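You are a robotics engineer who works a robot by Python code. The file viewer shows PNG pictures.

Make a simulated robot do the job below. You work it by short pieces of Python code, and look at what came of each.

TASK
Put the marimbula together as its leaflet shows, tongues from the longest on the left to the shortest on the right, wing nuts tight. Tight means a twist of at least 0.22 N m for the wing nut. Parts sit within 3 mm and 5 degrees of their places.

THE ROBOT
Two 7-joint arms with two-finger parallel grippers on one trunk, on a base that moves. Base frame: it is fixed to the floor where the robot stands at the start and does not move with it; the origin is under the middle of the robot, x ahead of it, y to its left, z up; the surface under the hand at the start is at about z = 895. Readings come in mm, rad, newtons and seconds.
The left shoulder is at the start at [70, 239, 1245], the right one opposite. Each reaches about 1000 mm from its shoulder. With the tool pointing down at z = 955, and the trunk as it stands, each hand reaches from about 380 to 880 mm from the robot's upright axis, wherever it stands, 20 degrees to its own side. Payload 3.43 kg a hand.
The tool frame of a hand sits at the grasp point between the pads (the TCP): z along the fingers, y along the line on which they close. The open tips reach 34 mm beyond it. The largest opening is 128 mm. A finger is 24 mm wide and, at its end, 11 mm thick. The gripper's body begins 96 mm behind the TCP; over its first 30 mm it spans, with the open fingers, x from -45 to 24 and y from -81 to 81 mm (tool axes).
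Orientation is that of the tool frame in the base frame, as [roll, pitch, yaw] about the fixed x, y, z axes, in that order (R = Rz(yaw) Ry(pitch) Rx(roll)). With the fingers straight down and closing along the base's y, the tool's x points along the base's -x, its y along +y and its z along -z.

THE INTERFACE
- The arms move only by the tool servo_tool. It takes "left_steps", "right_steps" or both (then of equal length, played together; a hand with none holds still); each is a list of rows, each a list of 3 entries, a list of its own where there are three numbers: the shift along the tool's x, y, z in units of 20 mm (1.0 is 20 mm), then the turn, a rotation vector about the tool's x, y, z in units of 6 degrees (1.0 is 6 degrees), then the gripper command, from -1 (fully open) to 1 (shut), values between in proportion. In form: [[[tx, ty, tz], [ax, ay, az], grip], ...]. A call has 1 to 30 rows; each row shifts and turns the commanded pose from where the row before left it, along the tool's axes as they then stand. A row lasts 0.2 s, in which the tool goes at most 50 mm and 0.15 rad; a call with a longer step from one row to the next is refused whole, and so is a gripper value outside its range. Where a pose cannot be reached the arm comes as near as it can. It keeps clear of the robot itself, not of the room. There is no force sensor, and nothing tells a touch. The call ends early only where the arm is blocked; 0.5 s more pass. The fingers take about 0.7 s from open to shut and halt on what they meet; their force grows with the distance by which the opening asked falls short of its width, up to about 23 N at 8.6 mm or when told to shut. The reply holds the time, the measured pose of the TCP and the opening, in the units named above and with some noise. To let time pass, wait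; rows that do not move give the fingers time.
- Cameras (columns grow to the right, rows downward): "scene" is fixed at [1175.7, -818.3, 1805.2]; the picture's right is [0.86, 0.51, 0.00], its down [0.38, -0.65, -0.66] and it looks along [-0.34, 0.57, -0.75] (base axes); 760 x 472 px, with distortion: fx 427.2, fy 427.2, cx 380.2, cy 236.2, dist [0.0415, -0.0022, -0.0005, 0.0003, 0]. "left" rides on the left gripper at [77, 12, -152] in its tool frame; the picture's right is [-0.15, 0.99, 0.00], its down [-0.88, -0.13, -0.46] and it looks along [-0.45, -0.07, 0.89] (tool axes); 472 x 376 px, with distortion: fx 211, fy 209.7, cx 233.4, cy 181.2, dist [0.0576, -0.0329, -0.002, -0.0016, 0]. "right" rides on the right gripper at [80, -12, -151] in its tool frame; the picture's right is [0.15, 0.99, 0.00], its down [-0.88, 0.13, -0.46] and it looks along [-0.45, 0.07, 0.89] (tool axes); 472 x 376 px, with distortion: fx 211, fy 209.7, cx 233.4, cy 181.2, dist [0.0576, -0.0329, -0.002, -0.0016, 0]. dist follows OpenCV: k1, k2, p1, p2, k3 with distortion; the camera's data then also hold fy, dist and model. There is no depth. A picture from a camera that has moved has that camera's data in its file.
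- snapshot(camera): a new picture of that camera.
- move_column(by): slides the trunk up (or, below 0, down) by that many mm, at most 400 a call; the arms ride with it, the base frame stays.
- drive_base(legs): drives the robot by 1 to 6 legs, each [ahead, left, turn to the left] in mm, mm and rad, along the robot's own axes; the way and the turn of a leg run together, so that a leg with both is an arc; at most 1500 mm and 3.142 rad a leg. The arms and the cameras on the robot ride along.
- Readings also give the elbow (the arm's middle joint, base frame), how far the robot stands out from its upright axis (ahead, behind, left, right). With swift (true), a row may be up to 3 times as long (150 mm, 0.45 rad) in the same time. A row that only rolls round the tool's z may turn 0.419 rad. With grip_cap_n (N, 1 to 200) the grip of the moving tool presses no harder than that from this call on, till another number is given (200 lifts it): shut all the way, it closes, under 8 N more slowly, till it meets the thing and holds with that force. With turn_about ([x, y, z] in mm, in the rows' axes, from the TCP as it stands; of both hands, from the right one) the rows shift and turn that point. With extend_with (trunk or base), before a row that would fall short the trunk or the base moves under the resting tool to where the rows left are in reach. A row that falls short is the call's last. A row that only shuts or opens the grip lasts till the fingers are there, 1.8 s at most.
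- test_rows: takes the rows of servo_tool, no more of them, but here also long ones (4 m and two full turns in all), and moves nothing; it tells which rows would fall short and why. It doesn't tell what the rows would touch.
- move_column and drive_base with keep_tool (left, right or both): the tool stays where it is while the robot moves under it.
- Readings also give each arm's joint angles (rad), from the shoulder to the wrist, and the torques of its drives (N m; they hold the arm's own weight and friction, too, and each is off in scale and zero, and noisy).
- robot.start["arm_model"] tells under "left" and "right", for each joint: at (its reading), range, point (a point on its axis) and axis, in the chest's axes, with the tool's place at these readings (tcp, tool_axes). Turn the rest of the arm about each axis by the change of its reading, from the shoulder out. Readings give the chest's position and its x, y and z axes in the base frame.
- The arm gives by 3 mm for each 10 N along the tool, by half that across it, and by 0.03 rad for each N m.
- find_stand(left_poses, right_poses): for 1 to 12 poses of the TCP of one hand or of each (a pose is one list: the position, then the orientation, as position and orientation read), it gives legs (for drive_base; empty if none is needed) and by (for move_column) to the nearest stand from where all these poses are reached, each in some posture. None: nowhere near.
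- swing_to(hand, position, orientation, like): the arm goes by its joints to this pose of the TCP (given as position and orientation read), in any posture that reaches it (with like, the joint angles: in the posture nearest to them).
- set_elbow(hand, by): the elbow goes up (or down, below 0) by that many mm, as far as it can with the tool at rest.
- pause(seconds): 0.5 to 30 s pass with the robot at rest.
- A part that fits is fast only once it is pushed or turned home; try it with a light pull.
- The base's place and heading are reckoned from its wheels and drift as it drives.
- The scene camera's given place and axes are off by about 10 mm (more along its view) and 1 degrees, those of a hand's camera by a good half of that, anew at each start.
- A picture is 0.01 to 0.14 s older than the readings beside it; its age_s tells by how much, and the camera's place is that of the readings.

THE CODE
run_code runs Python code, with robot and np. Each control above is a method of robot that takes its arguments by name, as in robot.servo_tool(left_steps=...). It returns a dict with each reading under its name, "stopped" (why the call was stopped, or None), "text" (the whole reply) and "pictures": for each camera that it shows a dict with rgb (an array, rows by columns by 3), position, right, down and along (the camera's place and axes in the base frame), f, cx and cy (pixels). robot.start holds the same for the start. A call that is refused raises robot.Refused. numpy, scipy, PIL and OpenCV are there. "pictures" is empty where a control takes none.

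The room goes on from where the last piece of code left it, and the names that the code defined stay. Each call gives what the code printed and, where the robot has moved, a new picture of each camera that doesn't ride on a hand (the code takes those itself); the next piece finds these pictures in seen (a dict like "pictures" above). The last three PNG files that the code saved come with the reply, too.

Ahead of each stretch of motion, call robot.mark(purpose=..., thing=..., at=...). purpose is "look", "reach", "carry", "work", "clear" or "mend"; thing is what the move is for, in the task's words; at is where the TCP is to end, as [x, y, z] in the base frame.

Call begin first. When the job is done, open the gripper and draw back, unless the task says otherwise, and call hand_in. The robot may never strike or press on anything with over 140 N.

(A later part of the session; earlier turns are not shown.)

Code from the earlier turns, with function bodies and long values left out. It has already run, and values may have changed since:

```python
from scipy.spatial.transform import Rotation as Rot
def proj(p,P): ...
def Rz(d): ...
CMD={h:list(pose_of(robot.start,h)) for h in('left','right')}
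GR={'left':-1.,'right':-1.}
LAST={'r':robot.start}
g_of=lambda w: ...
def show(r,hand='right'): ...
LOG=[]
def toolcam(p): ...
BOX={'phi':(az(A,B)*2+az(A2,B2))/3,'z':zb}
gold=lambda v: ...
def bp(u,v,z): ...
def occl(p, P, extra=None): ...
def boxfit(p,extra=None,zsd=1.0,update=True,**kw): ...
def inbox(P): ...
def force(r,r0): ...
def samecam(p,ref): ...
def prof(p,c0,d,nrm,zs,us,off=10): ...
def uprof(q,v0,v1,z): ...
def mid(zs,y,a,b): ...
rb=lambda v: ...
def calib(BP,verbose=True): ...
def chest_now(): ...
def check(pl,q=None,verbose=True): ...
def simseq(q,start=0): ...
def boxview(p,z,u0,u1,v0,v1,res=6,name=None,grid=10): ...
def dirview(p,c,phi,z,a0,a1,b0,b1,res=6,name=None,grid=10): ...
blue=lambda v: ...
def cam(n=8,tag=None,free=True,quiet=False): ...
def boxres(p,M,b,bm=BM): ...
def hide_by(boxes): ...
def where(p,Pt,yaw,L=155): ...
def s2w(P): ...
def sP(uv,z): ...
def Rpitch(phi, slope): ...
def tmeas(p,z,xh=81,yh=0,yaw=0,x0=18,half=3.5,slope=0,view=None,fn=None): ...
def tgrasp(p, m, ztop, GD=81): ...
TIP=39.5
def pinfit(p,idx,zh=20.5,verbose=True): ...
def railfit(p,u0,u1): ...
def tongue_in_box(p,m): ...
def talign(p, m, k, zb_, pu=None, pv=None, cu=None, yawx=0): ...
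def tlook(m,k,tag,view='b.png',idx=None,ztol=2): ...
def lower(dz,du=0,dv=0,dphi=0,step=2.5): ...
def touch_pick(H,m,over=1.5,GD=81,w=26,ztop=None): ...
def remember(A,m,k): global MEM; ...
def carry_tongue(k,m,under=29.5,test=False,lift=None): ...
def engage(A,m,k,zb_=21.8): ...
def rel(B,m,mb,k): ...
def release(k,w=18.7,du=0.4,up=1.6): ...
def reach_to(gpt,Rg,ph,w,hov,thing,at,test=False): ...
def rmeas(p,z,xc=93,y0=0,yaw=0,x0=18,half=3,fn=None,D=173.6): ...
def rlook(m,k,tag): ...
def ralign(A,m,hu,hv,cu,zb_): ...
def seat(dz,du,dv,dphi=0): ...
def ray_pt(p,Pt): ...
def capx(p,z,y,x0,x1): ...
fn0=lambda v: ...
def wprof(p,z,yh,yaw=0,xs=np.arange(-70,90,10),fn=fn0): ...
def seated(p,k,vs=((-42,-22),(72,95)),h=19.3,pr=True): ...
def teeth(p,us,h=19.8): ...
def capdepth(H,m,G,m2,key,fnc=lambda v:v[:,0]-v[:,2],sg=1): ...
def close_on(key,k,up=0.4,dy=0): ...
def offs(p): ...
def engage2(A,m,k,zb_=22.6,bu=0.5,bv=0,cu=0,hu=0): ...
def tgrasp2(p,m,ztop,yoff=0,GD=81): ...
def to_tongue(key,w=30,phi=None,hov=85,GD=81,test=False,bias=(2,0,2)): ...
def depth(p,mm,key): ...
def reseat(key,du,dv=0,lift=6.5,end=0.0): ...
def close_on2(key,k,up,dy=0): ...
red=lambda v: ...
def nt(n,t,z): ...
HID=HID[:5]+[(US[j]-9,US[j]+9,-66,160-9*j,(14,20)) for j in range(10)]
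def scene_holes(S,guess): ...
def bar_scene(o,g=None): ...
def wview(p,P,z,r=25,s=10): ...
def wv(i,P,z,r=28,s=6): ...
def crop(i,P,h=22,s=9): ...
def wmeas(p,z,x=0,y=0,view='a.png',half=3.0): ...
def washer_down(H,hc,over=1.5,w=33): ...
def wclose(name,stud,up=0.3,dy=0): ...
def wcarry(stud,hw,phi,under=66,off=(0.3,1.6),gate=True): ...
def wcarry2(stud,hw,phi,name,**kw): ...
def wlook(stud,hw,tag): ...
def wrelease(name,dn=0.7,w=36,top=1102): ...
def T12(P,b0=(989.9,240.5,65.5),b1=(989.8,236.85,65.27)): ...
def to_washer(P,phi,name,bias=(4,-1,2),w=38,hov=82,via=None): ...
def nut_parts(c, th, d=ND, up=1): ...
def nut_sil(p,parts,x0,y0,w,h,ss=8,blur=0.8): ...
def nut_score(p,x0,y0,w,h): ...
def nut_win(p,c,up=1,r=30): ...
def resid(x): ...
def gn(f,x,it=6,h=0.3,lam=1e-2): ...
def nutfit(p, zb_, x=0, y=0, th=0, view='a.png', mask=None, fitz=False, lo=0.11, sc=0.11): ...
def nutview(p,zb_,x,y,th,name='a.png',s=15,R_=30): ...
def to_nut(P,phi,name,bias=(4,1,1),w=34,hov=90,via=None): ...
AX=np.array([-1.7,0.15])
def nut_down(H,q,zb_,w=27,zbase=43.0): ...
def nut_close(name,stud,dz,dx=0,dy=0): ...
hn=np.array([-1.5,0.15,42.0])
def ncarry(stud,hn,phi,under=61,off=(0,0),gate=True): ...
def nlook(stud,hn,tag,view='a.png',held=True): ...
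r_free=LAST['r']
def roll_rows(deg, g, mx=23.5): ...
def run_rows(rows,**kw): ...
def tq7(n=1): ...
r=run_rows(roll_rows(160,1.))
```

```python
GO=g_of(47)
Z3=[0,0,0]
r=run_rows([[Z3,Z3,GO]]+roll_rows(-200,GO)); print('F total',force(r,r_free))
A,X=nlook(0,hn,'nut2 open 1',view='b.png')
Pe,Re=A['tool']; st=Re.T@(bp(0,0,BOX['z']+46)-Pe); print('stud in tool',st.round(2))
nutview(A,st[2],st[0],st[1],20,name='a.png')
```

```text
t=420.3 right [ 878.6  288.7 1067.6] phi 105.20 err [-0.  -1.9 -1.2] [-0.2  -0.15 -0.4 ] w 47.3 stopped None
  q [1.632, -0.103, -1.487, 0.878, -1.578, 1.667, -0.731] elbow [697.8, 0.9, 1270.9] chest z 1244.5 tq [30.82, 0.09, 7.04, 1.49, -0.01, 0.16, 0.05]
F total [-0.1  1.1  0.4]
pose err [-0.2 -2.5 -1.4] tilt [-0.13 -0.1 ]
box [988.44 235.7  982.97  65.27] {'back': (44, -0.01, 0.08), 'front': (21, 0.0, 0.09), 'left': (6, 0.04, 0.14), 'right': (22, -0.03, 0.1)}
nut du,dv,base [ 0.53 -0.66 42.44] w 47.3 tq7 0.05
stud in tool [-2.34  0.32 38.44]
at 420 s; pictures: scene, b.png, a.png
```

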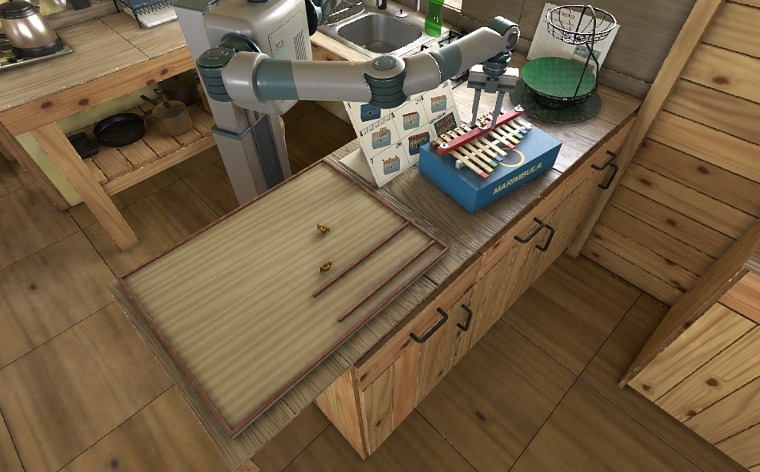

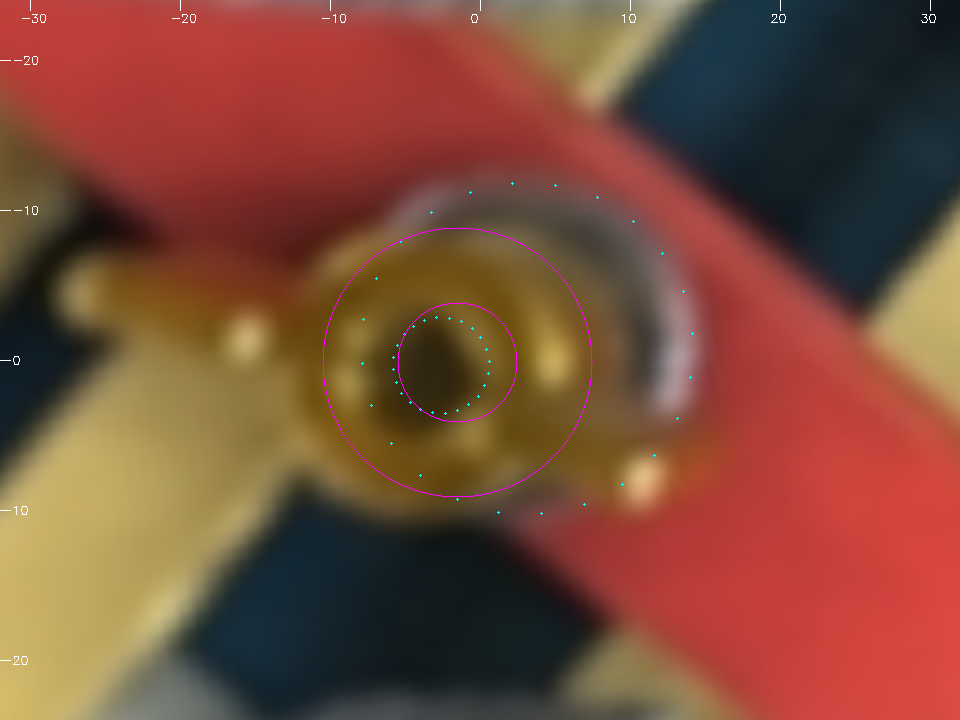

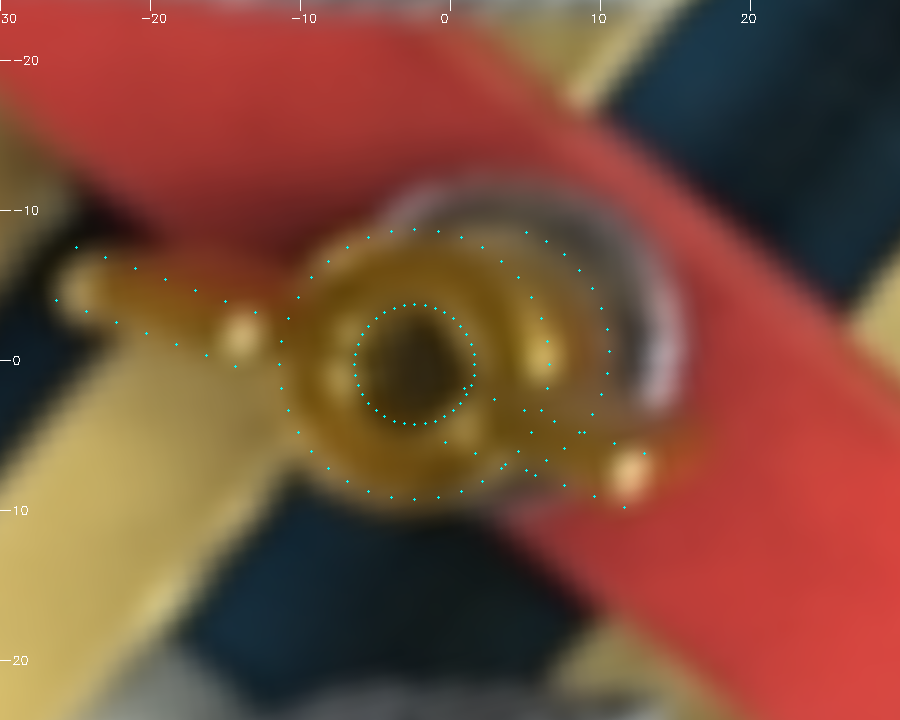

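```python
def turn_rows(S,dz=0.,g=1.):
    # first row: gentle start with a little feed, then pure rolls
    rows=[[[0,0,dz/20],[0,0,8/6.],g]]; S-=8
    n=1
    while True:
        sp=np.ones(n); sp[-1]=0.5
        if n>2: sp[0]=0.8
        if S/sp.sum()<=23.5: break
        n+=1
    return rows+[[Z3,[0,0,float(S*s/sp.sum()/6)],g] for s in sp]
r=run_rows([[Z3,Z3,1.]]+turn_rows(200,0.5)); print('F total',force(r,r_free))
A,X=nlook(0,hn,'nut2 450',view='b.png'); TURN=450
```

```text
t=423.6 right [ 878.8  287.1 1067.8] phi -95.11 err [ 0.2 -3.5 -0.5] [-0.4  -0.   -0.71] w 16.7 stopped None
  q [1.614, -0.105, -1.456, 0.876, -1.614, 1.688, 2.765] elbow [696.2, 3.6, 1269.7] chest z 1247.0 tq [32.42, -5.01, 8.21, 3.03, 1.13, -0.53, 0.0]
F total [ 2.2 -5.1 -2.1]
pose err [ 0.7 -4.5 -1. ] tilt [-0.45  0.01]
box [988.83 238.54 982.96  65.03] {'back': (17, 0.32, 0.38), 'front': (36, 0.06, 0.12), 'ri': (38, 0.09, 0.18), 'ro': (30, -0.03, 0.23)}
nut du,dv,base [-2.02  0.17 42.28] w 16.7 tq7 0.0
at 424 s; pictures: scene, b.png
```

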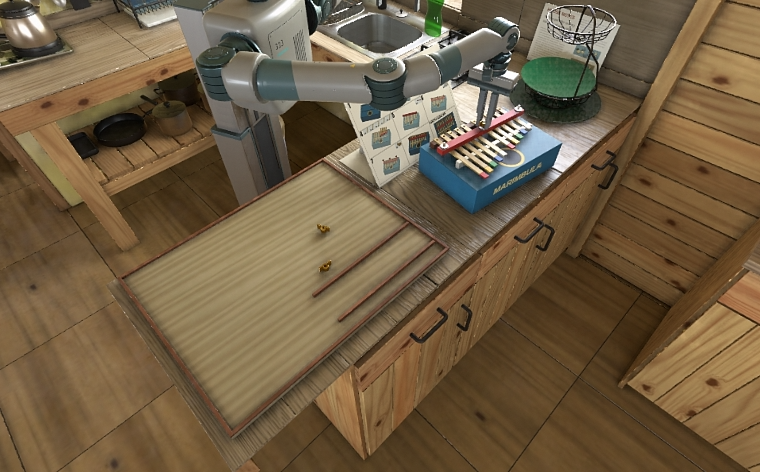

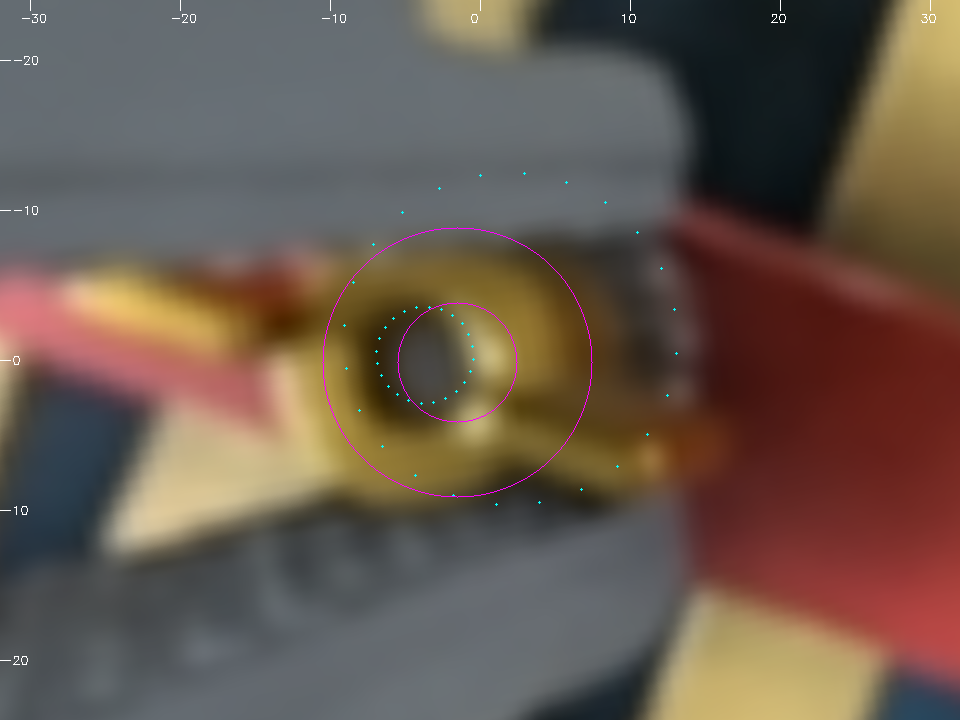

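```python
def olook(stud,zb,th,tag,view='a.png'):
    A=cam(16,tag=tag); boxfit(A,None,zsd=2,hide=hide_by(HID))
    Pe,Re=A['tool']; st=Re.T@(bp(stud,0,BOX['z']+zb)-Pe); print('stud in tool',st.round(2),'tips above box %.1f'%(Pe[2]-TIP-BOX['z']),'w',A['w'])
    A['st']=st; A['zb']=zb
    if view: nutview(A,st[2],st[0],st[1],th,name=view)
    return A
O1=[l for l in LOG if l['tag']=='nut2 open 1'][-1]
r=run_rows([[Z3,Z3,GO]]+roll_rows(-320,GO)); print('F total',force(r,r_free))
O2=olook(0,45.3,-22,'nut2 open 2')
```

```text
t=427.6 right [ 879.5  290.4 1069. ] phi -134.59 err [ 0.9 -0.2  0.7] [-0.23  0.18 -0.19] w 46.7 stopped None
  q [1.635, -0.105, -1.499, 0.871, -1.566, 1.663, -2.831] elbow [694.8, 3.3, 1277.9] chest z 1246.1 tq [32.08, -0.93, 6.54, 0.97, -0.25, 0.33, 0.01]
F total [-0.8  0.1 -0.7]
pose err [ 0.7 -1.3  0.7] tilt [-0.21  0.18]
box [989.86 239.77 983.72  65.17] {'back': (26, 0.01, 0.15), 'front': (33, 0.1, 0.17), 'ri': (28, -0.08, 0.1), 'ro': (21, 0.06, 0.13)}
stud in tool [-1.94 -0.59 39.98] tips above box 45.8 w 46.7
at 428 s; pictures: scene, a.png
```

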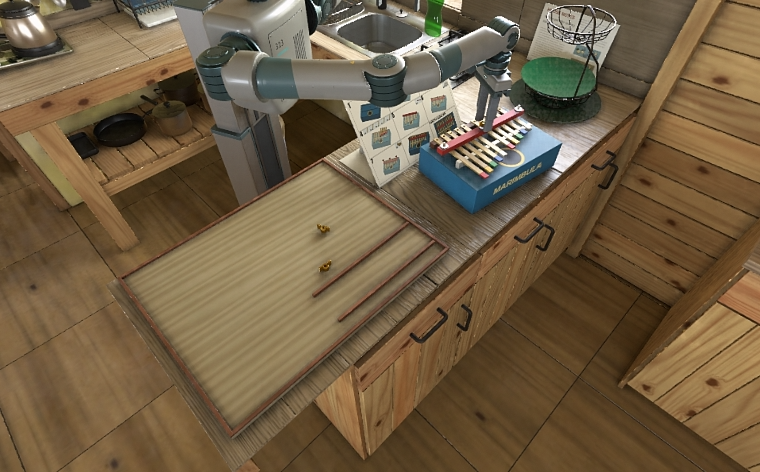

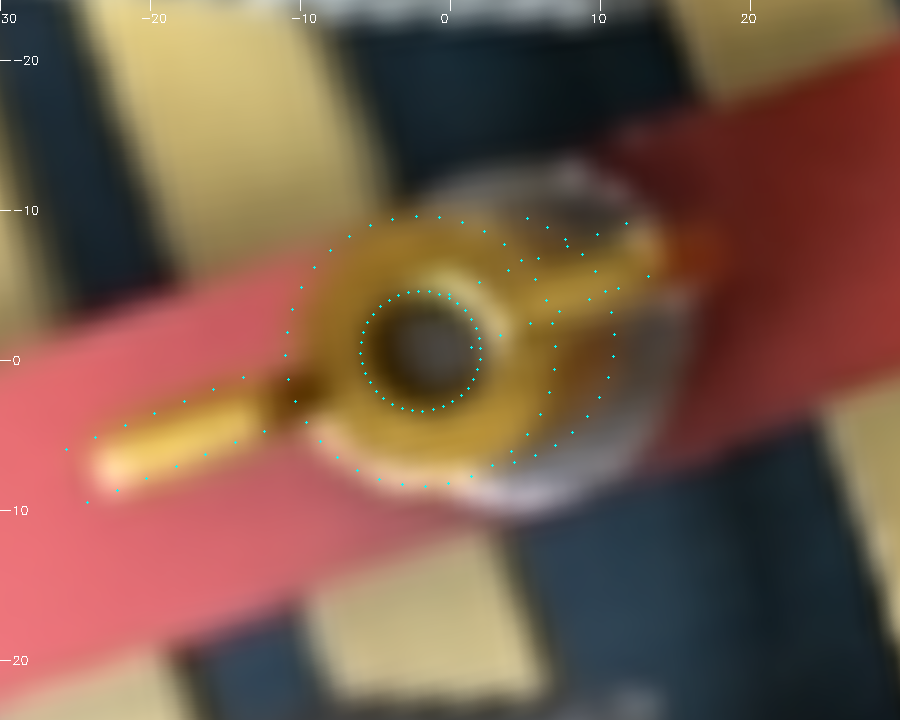

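```python
r=run_rows([[Z3,Z3,1.]]+turn_rows(320,1.0)); print('F total',force(r,r_free))
A,X=nlook(0,hn,'nut2 770',view='b.png'); TURN=770
```

```text
t=431.6 right [ 880.3  287.3 1067.7] phi -94.77 err [ 1.7 -3.3  0.4] [ 0.11 -0.1  -0.37] w 17.0 stopped None
  q [1.627, -0.099, -1.471, 0.881, -1.59, 1.674, 2.758] elbow [698.2, -0.1, 1272.6] chest z 1244.2 tq [29.12, -2.12, 6.2, 1.83, 0.26, 0.36, 0.04]
F total [ 1.4 -0.8  3.1]
pose err [ 0.9 -3.5  0.3] tilt [ 0.09 -0.1 ]
box [988.97 238.66 983.11  65.02] {'back': (15, 0.29, 0.37), 'front': (35, 0.08, 0.14), 'ri': (38, 0.1, 0.19), 'ro': (32, -0.01, 0.28)}
nut du,dv,base [-0.85 -0.29 42.49] w 17.0 tq7 0.04
at 432 s; pictures: scene, b.png
```

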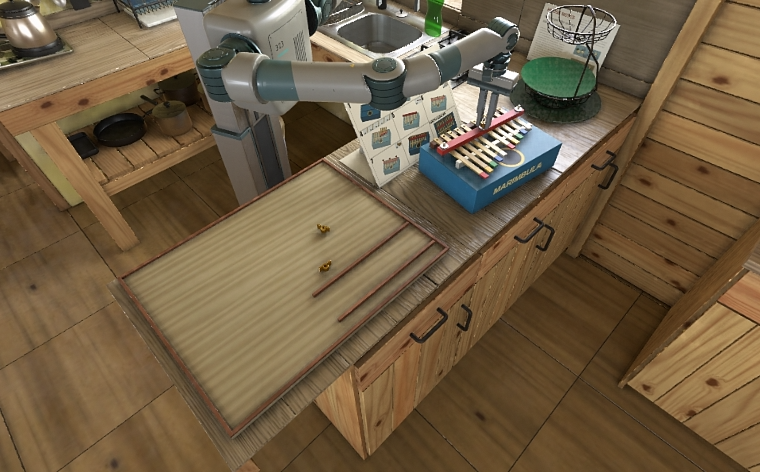

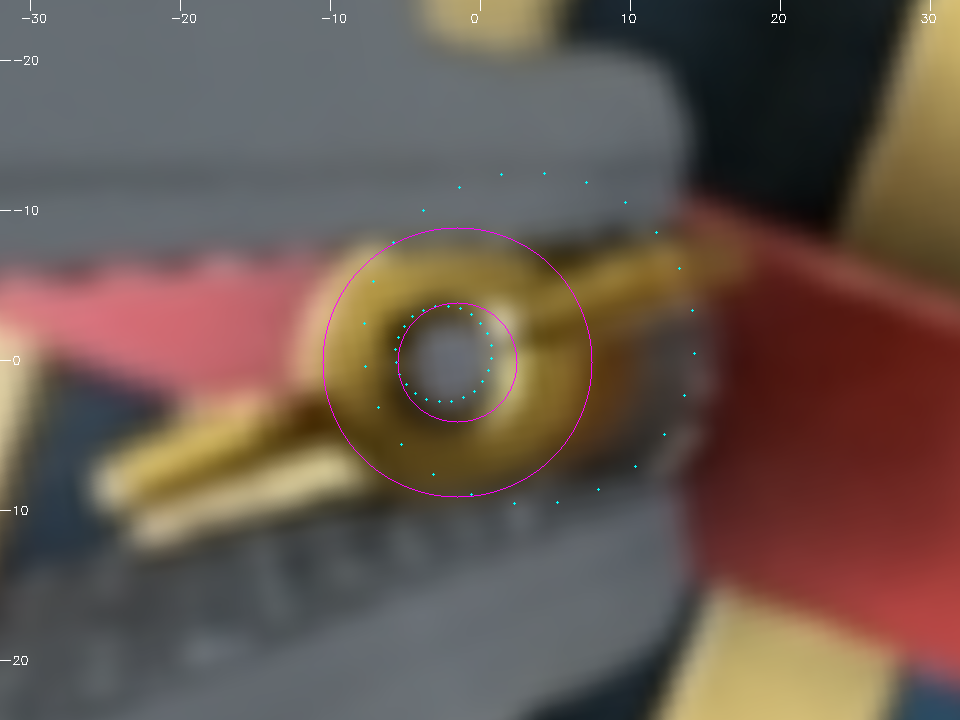

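```python
r=run_rows([[Z3,Z3,GO]]+roll_rows(-220,GO)); print('F total',force(r,r_free))
O3=olook(0,44.1,18,'nut2 open 3')
```

```text
t=434.8 right [ 879.1  289.1 1068.4] phi 125.36 err [ 0.5 -1.5  1.1] [-0.05 -0.22 -0.24] w 47.0 stopped None
  q [1.637, -0.096, -1.497, 0.89, -1.567, 1.66, -1.077] elbow [695.9, -1.2, 1275.1] chest z 1244.2 tq [31.07, -0.82, 7.59, 1.4, -0.07, 0.29, -0.05]
F total [ 0.  -0.  -0.1]
pose err [ 0.3 -3.1  0.5] tilt [-0.08 -0.22]
box [989.5  236.43 984.54  65.31] {'back': (49, -0.02, 0.09), 'front': (14, 0.08, 0.09), 'left': (11, 0.06, 0.21), 'right': (31, -0.04, 0.11)}
stud in tool [-1.57  0.64 39.17] tips above box 43.8 w 47.0
at 435 s; pictures: scene, a.png
```

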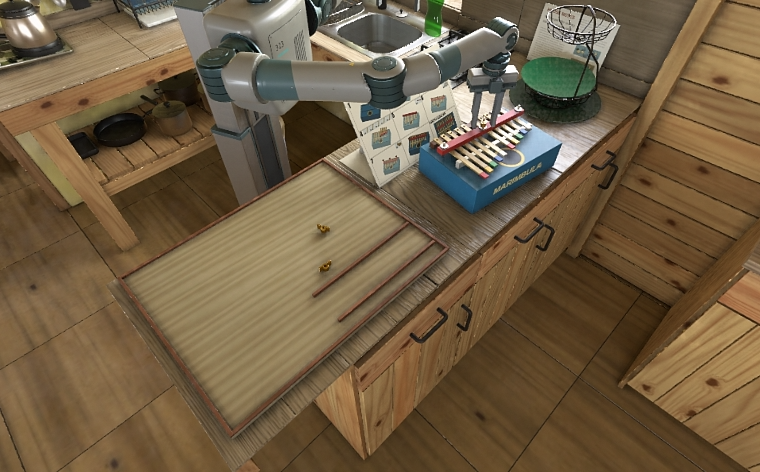

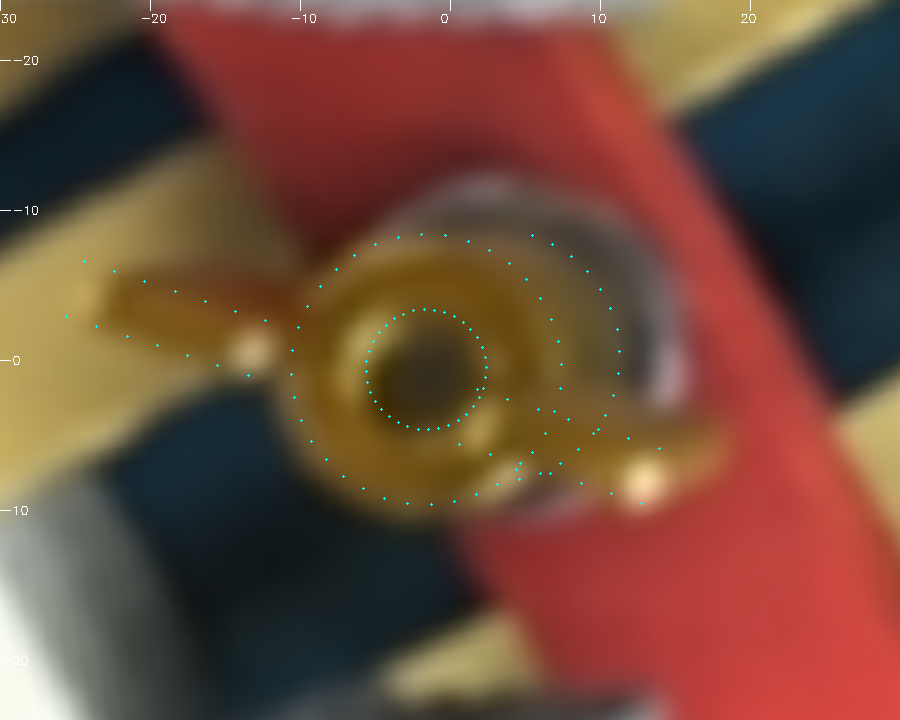

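```python
def wing_angle(A,zb,x=AX[0],y=AX[1]):
    T=toolcam(A); im=A['f32']; best=[]
    from scipy.ndimage import map_coordinates
    def sc(Q):
        uv=proj(T,Q); c=np.stack([map_coordinates(im[...,k],[uv[:,1],uv[:,0]],order=1) for k in range(3)],1)
        return ((c[:,1]-c[:,2])/(c.sum(1)+30))
    ths=np.arange(-45,45.1,1.); s=[]
    for th in ths:
        ex=np.array([np.cos(np.radians(th)),np.sin(np.radians(th)),0]); ey=np.array([-ex[1],ex[0],0])
        Q=np.array([[x,y,zb-h]+sg*r_*ex+t*ey for sg in(-1,1) for r_ in(12,14,16,17.5) for t in(-0.8,0,0.8) for h in (16,19)])
        s.append(sc(Q).mean())
    s=np.array(s); k=s>s.max()-0.25*(s.max()-np.median(s)); return float(np.average(ths[k],weights=s[k]-s[k].min()+1e-6))
for tag,zb in(('nut2 90',42),('nut2 250',42),('nut2 450',38.5),('nut2 770',40),('nut2 open 1',38.4),('nut2 open 2',40),('nut2 open 3',39.2)):
    A=[l for l in LOG if l['tag']==tag][-1]; print(tag,round(wing_angle(A,zb),1))
```

```text
nut2 90 -0.2
nut2 250 -1.7
nut2 450 16.8
nut2 770 -22.5
nut2 open 1 17.5
nut2 open 2 -19.5
nut2 open 3 16.1
at 435 s; pictures: none, as the robot has not moved
```

```python
PITCH=1.25
NS={'stud':0,'z0':46.8,'turn':770,'name':'n2'}
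def nstate(tag,view='b.png'):
    A=cam(8,tag=tag,quiet=True); Pe,Re=A['tool']; zb=Pe[2]-(983.5+NS['z0']-NS['turn']/360*PITCH); th=wing_angle(A,zb)
    tq=np.mean([robot.snapshot(camera='right').get('right_joint torques',LAST['r']['right_joint torques'])[6] for i in range(1)])
    print('  turn %d est base %.1f tips %.1f wing %.1f w %.1f tq7 %.2f F'%(NS['turn'],NS['z0']-NS['turn']/360*PITCH,Pe[2]-TIP-983.5,th,A['w'],tq),force(LAST['r'],r_free))
    if view: nutview(A,zb,AX[0],AX[1],th,name=view)
    return th,tq,A['w']
def pieces(parts,dz=0.,th0=None,close=True):
    for i,S in enumerate(parts):
        rows=([[Z3,Z3,1.]] if (i==0 and close) else [])+turn_rows(S,dz if i==0 else 0.)
        r=run_rows(rows); NS['turn']+=S
        th,tq,w=nstate('%s %d'%(NS['name'],NS['turn']))
        if r['stopped'] or tq>0.2 or w>18 or (th0 is not None and th<th0-7): print('RESISTANCE'); return False
    return True
ok=pieces([110,110],0.5,16)
```

```text
t=437.2 right [ 880.   287.7 1065.9] phi 15.24 err [ 1.4 -2.9 -0.9] [-0.12  0.09 -0.36] w 16.7 stopped None
  q [1.628, -0.103, -1.473, 0.874, -1.59, 1.677, 0.84] elbow [696.0, 2.4, 1267.7] chest z 1243.3 tq [29.5, -2.25, 6.59, 3.04, 1.07, 0.85, 0.08]
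  turn 880 est base 43.7 tips 43.3 wing 14.8 w 16.7 tq7 0.08 F [5.7 0.7 1.3]
t=439.0 right [ 879.9  286.3 1066.3] phi -94.77 err [ 1.3 -4.3 -0.5] [-0.28  0.11 -0.37] w 16.7 stopped None
  q [1.628, -0.103, -1.477, 0.876, -1.587, 1.677, 2.759] elbow [696.0, 2.4, 1267.7] chest z 1243.3 tq [31.24, -3.24, 7.77, 2.48, 0.87, 0.05, 0.02]
  turn 990 est base 43.4 tips 43.1 wing 16.2 w 16.7 tq7 0.02 F [ 2.5 -2.4 -0.6]
at 439 s; pictures: scene, b.png
```

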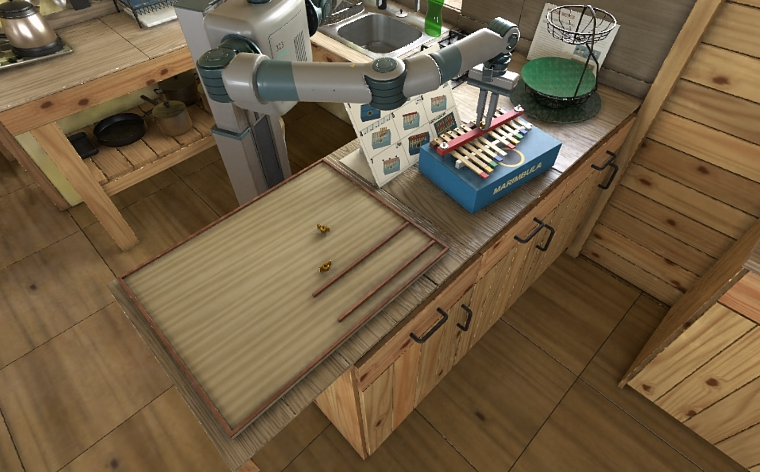

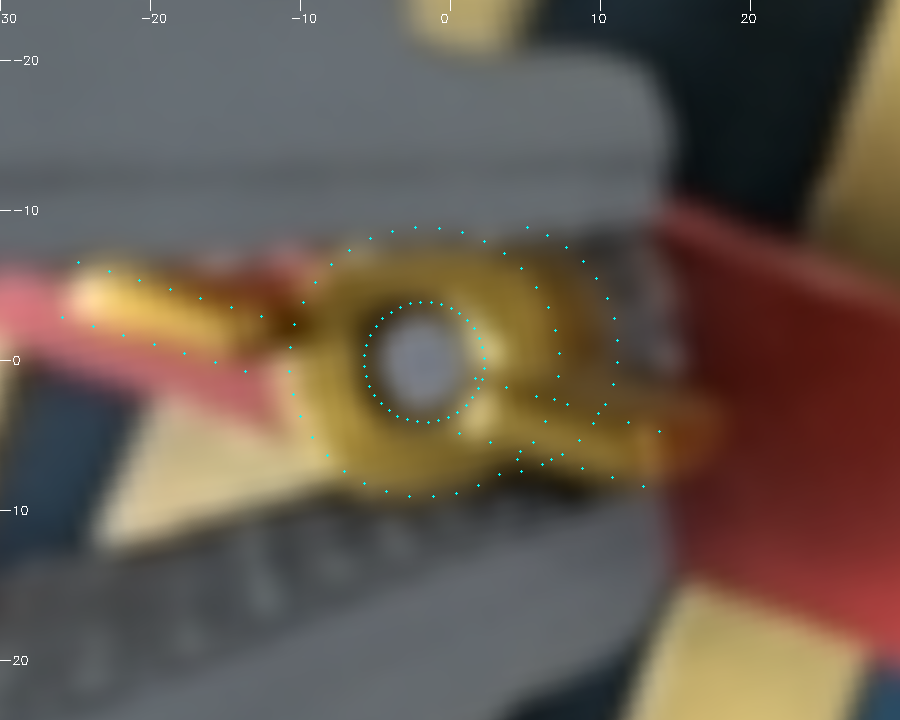

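```python
GT=g_of(33.5)
r=run_rows([[Z3,Z3,GO]]+roll_rows(-272,GO)+[[Z3,Z3,GT]]); print('F total',force(r,r_free))
O4=olook(0,43.4,108,'nut2 tip 1')
```

```text
t=443.1 right [ 878.9  287.9 1066.4] phi 177.22 err [ 0.3 -2.7 -0.4] [-0.02  0.17 -0.38] w 36.3 stopped None
  q [1.637, -0.101, -1.499, 0.876, -1.56, 1.662, -1.991] elbow [696.0, 0.5, 1275.4] chest z 1243.1 tq [31.26, -1.55, 7.33, 1.25, -0.1, -0.39, -0.07]
F total [-2.  -2.   0.5]
pose err [-0.4 -3.4 -0.2] tilt [-0.01  0.15]
box [989.1  237.04 983.75  65.25] {'back': (45, -0.0, 0.07), 'left': (26, -0.01, 0.11), 'right': (12, -0.01, 0.07)}
stud in tool [-1.96  0.17 39.4 ] tips above box 43.3 w 36.3
at 443 s; pictures: scene, a.png
```

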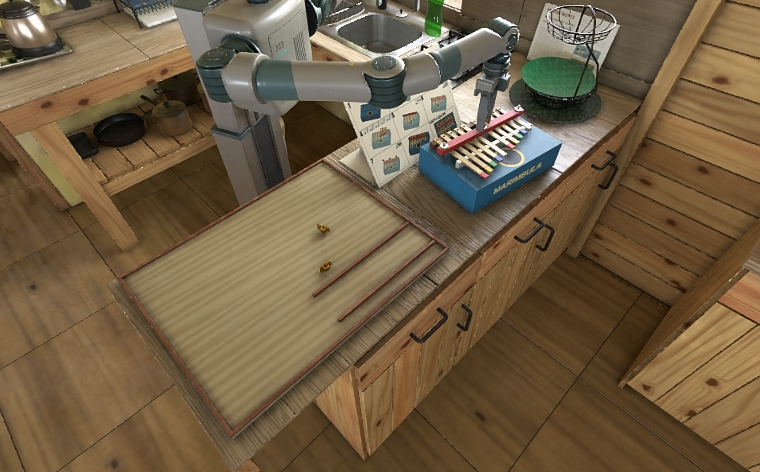

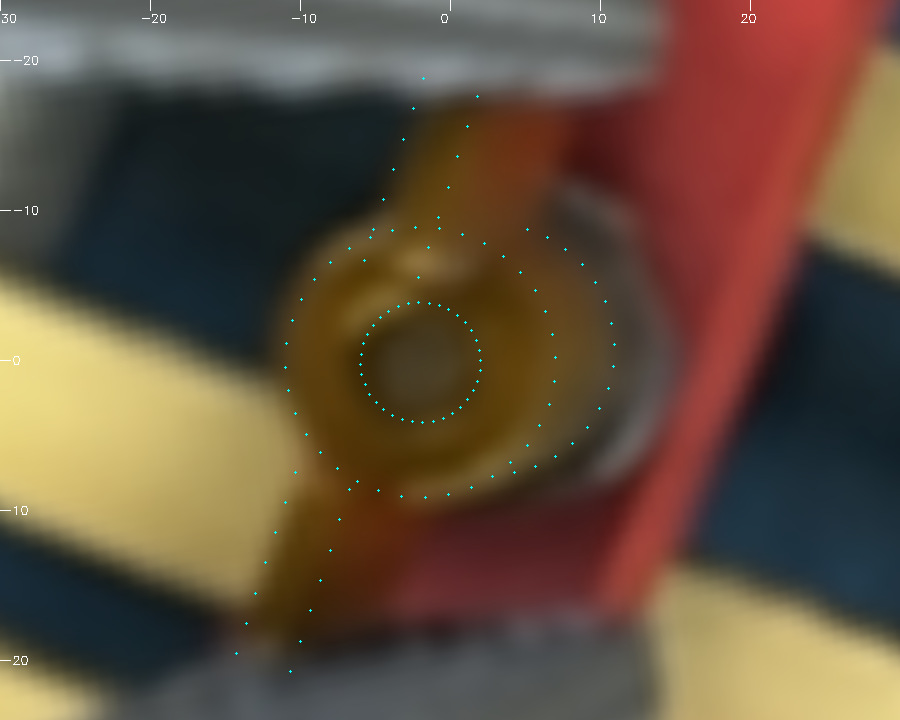

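```python
from scipy.ndimage import map_coordinates
def wing_angle(A,zb,x=AX[0],y=AX[1],lo=-45,hi=135):
    T=toolcam(A); im=A['f32']
    def sc(Q):
        uv=proj(T,Q); c=np.stack([map_coordinates(im[...,k],[uv[:,1],uv[:,0]],order=1) for k in range(3)],1)
        return ((c[:,1]-c[:,2])/(c.sum(1)+30))
    ths=np.arange(lo,hi+.1,1.); s=[]
    for th in ths:
        ex=np.array([np.cos(np.radians(th)),np.sin(np.radians(th)),0]); ey=np.array([-ex[1],ex[0],0])
        Q=np.array([[x,y,zb-h]+sg*r_*ex+t*ey for sg in(-1,1) for r_ in(12,14,16) for t in(-0.8,0,0.8) for h in (19,21)])
        s.append(sc(Q).mean())
    s=np.array(s); k=(s>s.max()-0.2*(s.max()-np.median(s)))&(np.abs(ths-ths[s.argmax()])<15); return float(np.average(ths[k],weights=s[k]-s[k].min()+1e-6))
print('before',wing_angle(O4,39.4))
r=run_rows(turn_rows(272,0.,GT)); NS['turn']+=272
th,tq,w=nstate('n2 %d'%NS['turn'])
```

```text
before 109.76614904382471
t=446.3 right [ 879.9  288.  1065.4] phi -94.88 err [ 1.3 -2.6 -1.4] [-0.29 -0.01 -0.48] w 36.1 stopped None
  q [1.609, -0.103, -1.449, 0.883, -1.621, 1.686, 2.766] elbow [695.8, -0.3, 1266.4] chest z 1247.5 tq [33.04, -2.94, 7.93, 1.79, 0.45, -0.14, 0.11]
  turn 1262 est base 42.4 tips 43.0 wing 112.0 w 36.1 tq7 0.11 F [ 0.3 -2.7 -2.6]
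at 446 s; pictures: scene, b.png
```

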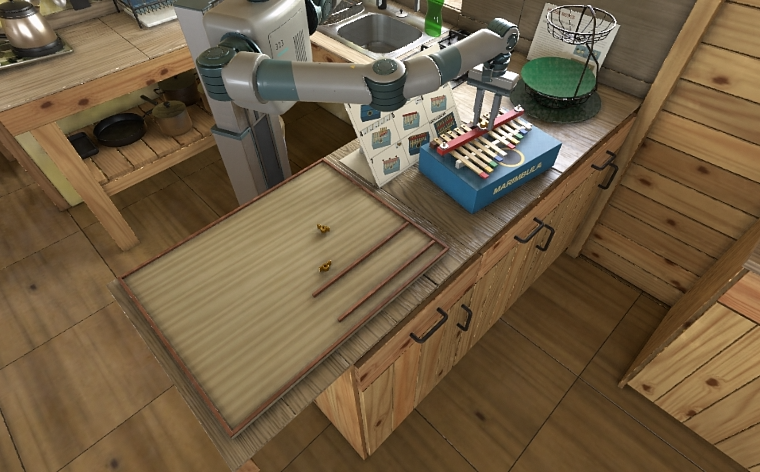

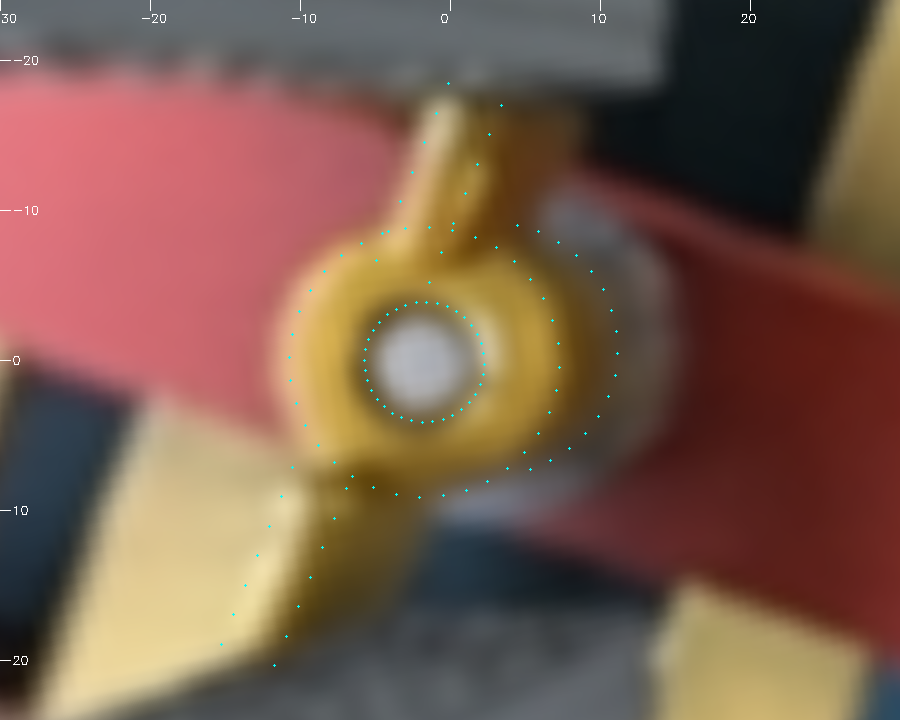

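```python
def cycle(B,g,S=None,dz=0.,view='b.png'):
    S=B if S is None else S
    r=run_rows([[Z3,Z3,GO]]+roll_rows(-B,GO)+[[Z3,Z3,g]]); th0,_,w0=nstate('%s grip %d'%(NS['name'],NS['turn']),view=None)
    if r['stopped'] or not 35<w0<39: print('grip odd'); return None
    r=run_rows(turn_rows(S,dz,g)); NS['turn']+=S
    return (th0,)+nstate('%s %d'%(NS['name'],NS['turn']),view=view)
res=cycle(320,GT)
```

```text
t=450.6 right [ 879.8  288.9 1067.2] phi -134.47 err [ 1.2 -1.7  0.4] [ 0.02 -0.06 -0.07] w 36.5 stopped None
  q [1.632, -0.099, -1.499, 0.883, -1.567, 1.656, -2.827] elbow [697.0, -2.5, 1276.5] chest z 1247.5 tq [30.16, -1.99, 7.68, 1.91, 0.57, 0.32, 0.01]
  turn 1262 est base 42.4 tips 43.8 wing 70.6 w 36.5 tq7 0.01 F [ 1.8 -0.9  0.8]
t=454.2 right [ 881.2  289.6 1066.6] phi -94.60 err [ 2.6 -1.  -0.2] [ 0.05 -0.04 -0.2 ] w 36.7 stopped None
  q [1.623, -0.101, -1.463, 0.881, -1.597, 1.677, 2.758] elbow [695.9, -0.3, 1268.8] chest z 1243.0 tq [29.9, -0.4, 6.91, 1.9, 0.12, 0.83, 0.19]
  turn 1582 est base 41.3 tips 43.8 wing 120.9 w 36.7 tq7 0.19 F [2.5 1.9 1.1]
at 454 s; pictures: scene, b.png
```

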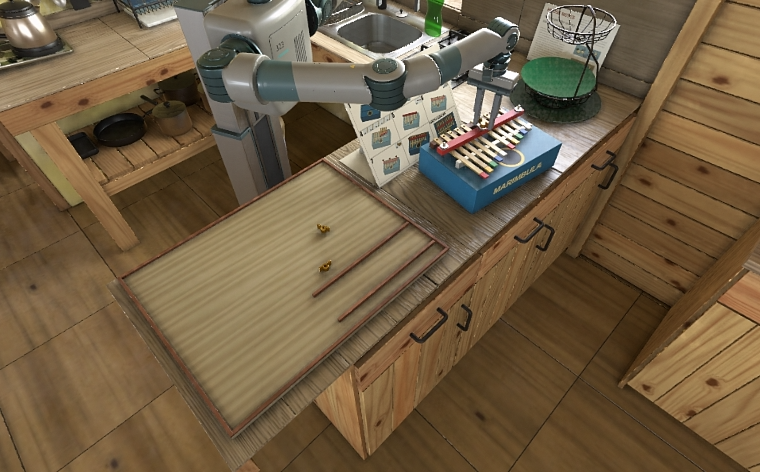

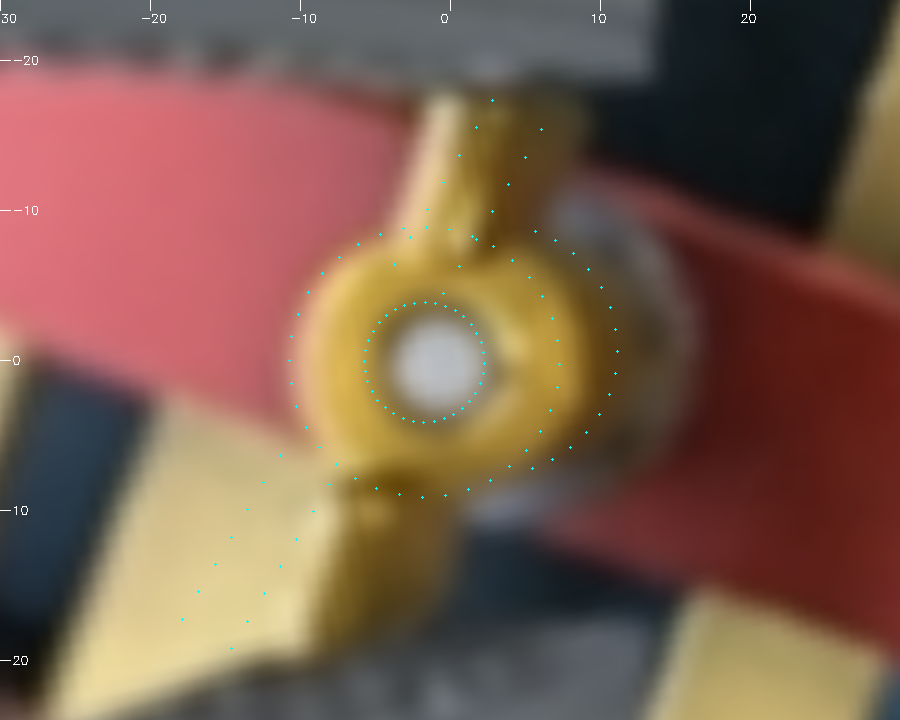

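```python
s=robot.snapshot(camera='right'); print([k for k in s.keys()])
N_before=cam(16,tag='n2 seated',quiet=True)
r=run_rows([[Z3,Z3,1.],[Z3,[0,0,4/6],1.],[Z3,[0,0,4/6],1.]])
th,tq,w=nstate('n2 tight 1')
```

```text
['stopped', 'text', 'taken', 'pictures']
t=455.5 right [ 881.3  289.6 1066.6] phi -102.22 err [ 2.7 -1.  -0.2] [ 0.04 -0.1   0.18] w 36.0 stopped None
  q [1.623, -0.101, -1.463, 0.883, -1.597, 1.677, 2.894] elbow [695.6, 0.7, 1268.5] chest z 1243.0 tq [30.14, -1.72, 6.14, 1.8, 0.28, 1.05, 0.3]
  turn 1582 est base 41.3 tips 43.3 wing 121.2 w 36.0 tq7 0.30 F [3.2 1.  1.2]
at 456 s; pictures: scene, b.png
```

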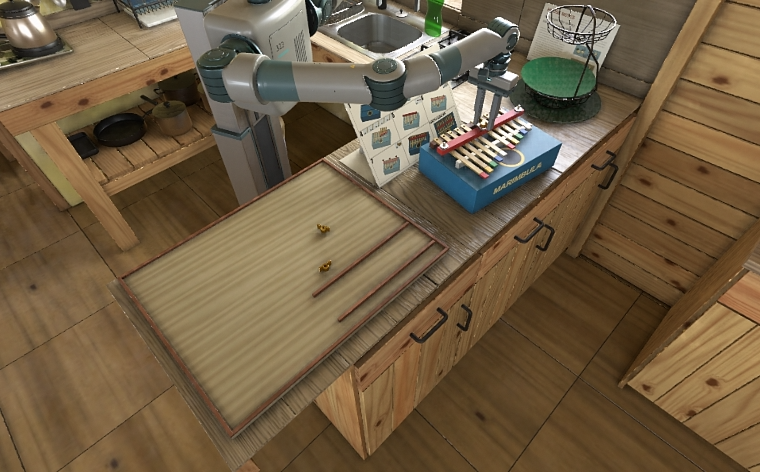

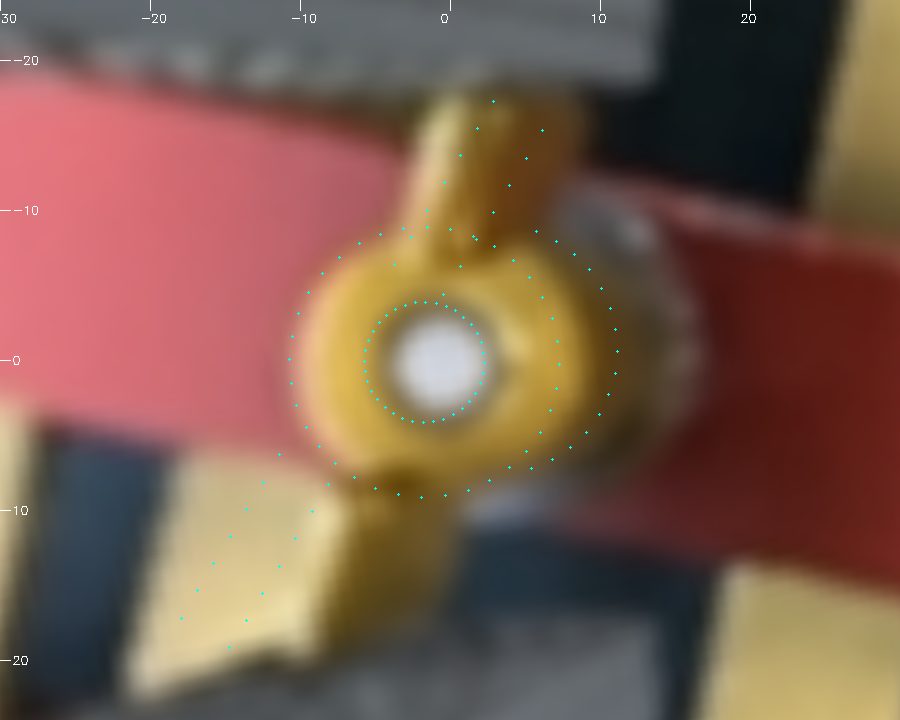

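```python
NS['turn']=1445
r=run_rows([[Z3,Z3,GO]]+roll_rows(-92,GO)+[[Z3,Z3,1.]]); th,tq,w=nstate('n2 tight grip',view='a.png')
r=run_rows(turn_rows(22)); NS['turn']+=22
th,tq,w=nstate('n2 tight 2')
```

```text
t=458.3 right [ 878.8  288.4 1067.1] phi -10.37 err [ 0.2 -2.2  0.3] [-0.26  0.05  0.03] w 17.0 stopped None
  q [1.63, -0.105, -1.48, 0.874, -1.581, 1.674, 1.286] elbow [697.5, 0.9, 1270.4] chest z 1243.3 tq [31.46, -1.76, 7.47, 1.28, -0.17, -0.53, -0.1]
  turn 1445 est base 41.8 tips 44.4 wing -16.7 w 17.0 tq7 -0.10 F [-2.4 -2.6  0.3]
t=459.5 right [ 878.8  288.7 1067.1] phi -32.37 err [ 0.2 -1.9  0.3] [-0.03  0.22  0.03] w 16.5 stopped None
  q [1.63, -0.103, -1.48, 0.876, -1.578, 1.672, 1.669] elbow [697.5, 0.9, 1270.4] chest z 1243.3 tq [32.29, -1.4, 7.3, 1.05, -0.14, -0.39, 0.05]
  turn 1467 est base 41.7 tips 43.9 wing -7.6 w 16.5 tq7 0.05 F [-2.4 -1.8 -0.8]
at 460 s; pictures: scene, a.png, b.png
```

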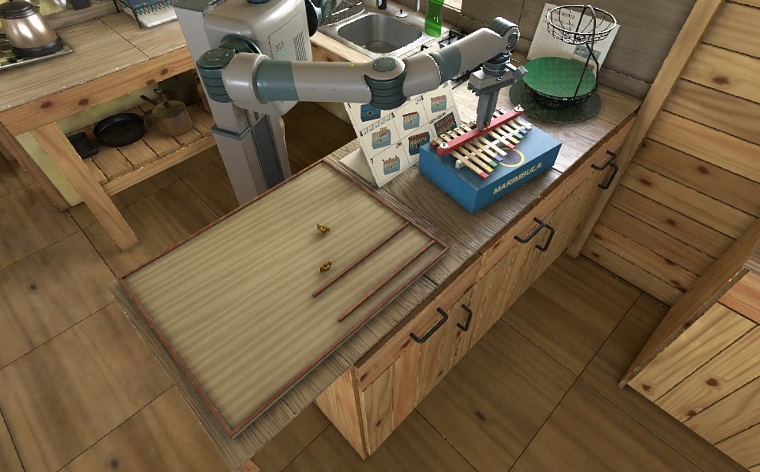

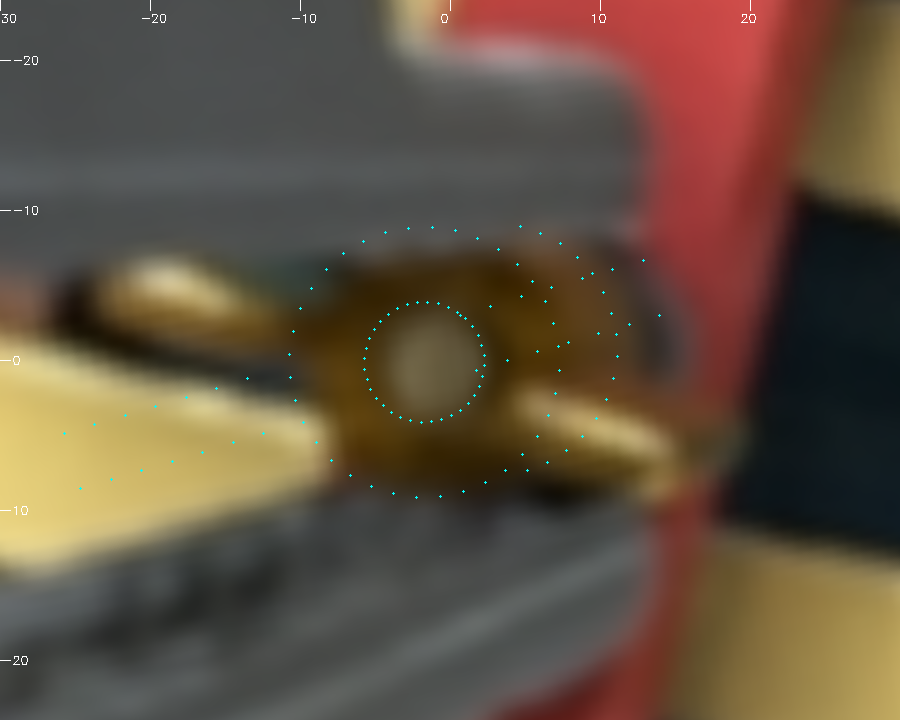

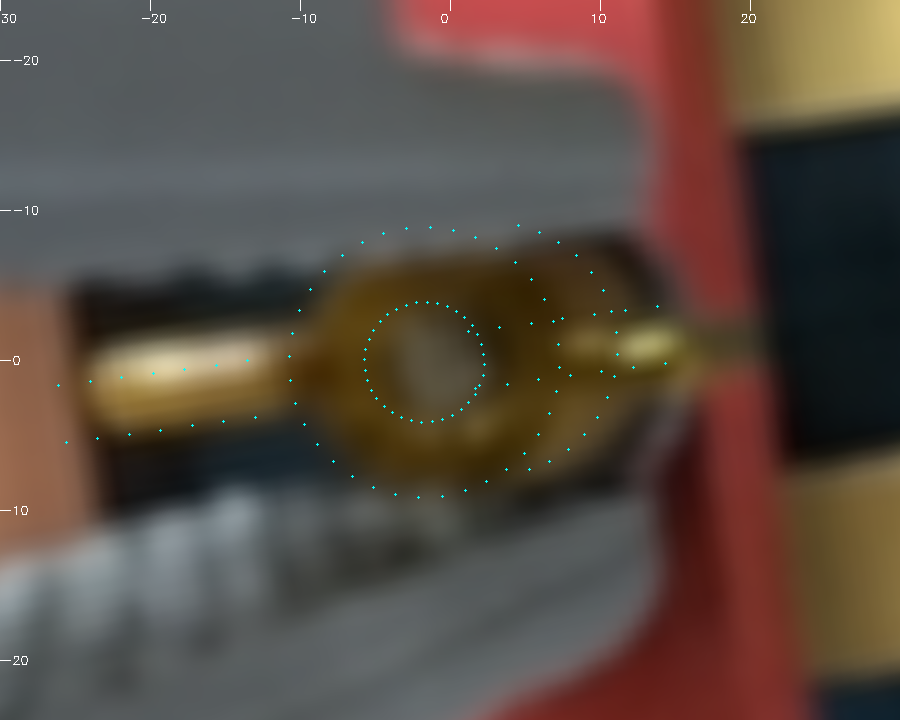

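```python
r=run_rows(turn_rows(34))
th,tq,w=nstate('n2 tight 3')
```

```text
t=460.7 right [ 879.8  287.9 1066.7] phi -66.06 err [ 1.2 -2.7 -0.1] [0.17 0.04 0.34] w 16.9 stopped None
  q [1.632, -0.101, -1.482, 0.876, -1.576, 1.669, 2.257] elbow [698.3, 0.1, 1273.5] chest z 1243.3 tq [31.2, -1.19, 6.67, 1.63, 0.07, 0.18, 0.41]
  turn 1467 est base 41.7 tips 43.3 wing -22.9 w 16.9 tq7 0.41 F [ 0.3 -0.1  0.2]
at 461 s; pictures: scene, b.png
```

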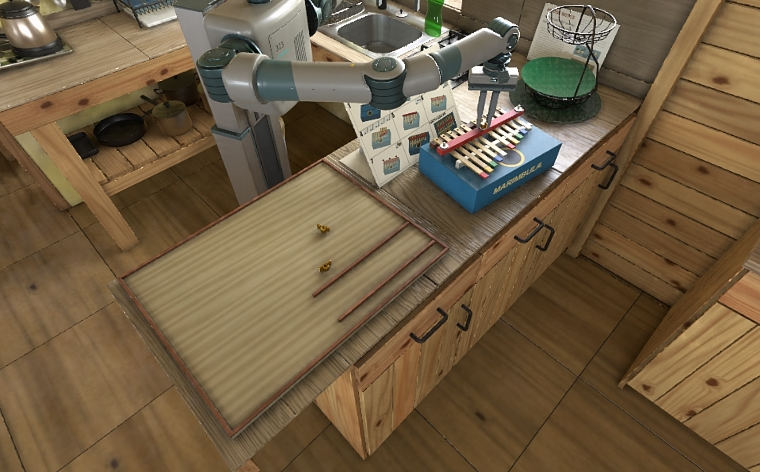

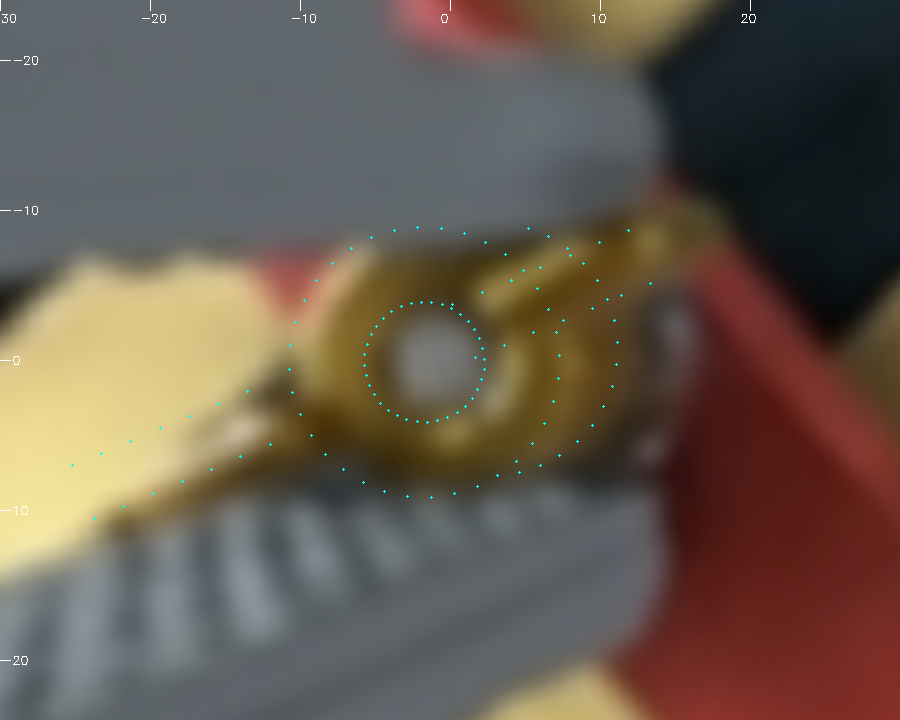

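```python
r=run_rows([[Z3,[0,0,5/6],1.]])
th,tq,w=nstate('n2 tight 4')
```

```text
t=461.4 right [ 879.8  287.9 1066.7] phi -70.93 err [ 1.2 -2.7 -0.1] [0.22 0.23 0.47] w 16.9 stopped None
  q [1.632, -0.101, -1.482, 0.878, -1.576, 1.669, 2.344] elbow [698.3, 0.1, 1273.5] chest z 1243.0 tq [30.88, -1.29, 7.18, 1.28, 0.44, 0.11, 0.36]
  turn 1467 est base 41.7 tips 43.2 wing -25.5 w 16.9 tq7 0.36 F [ 0.1 -0.5  0.4]
at 461 s; pictures: scene, b.png
```

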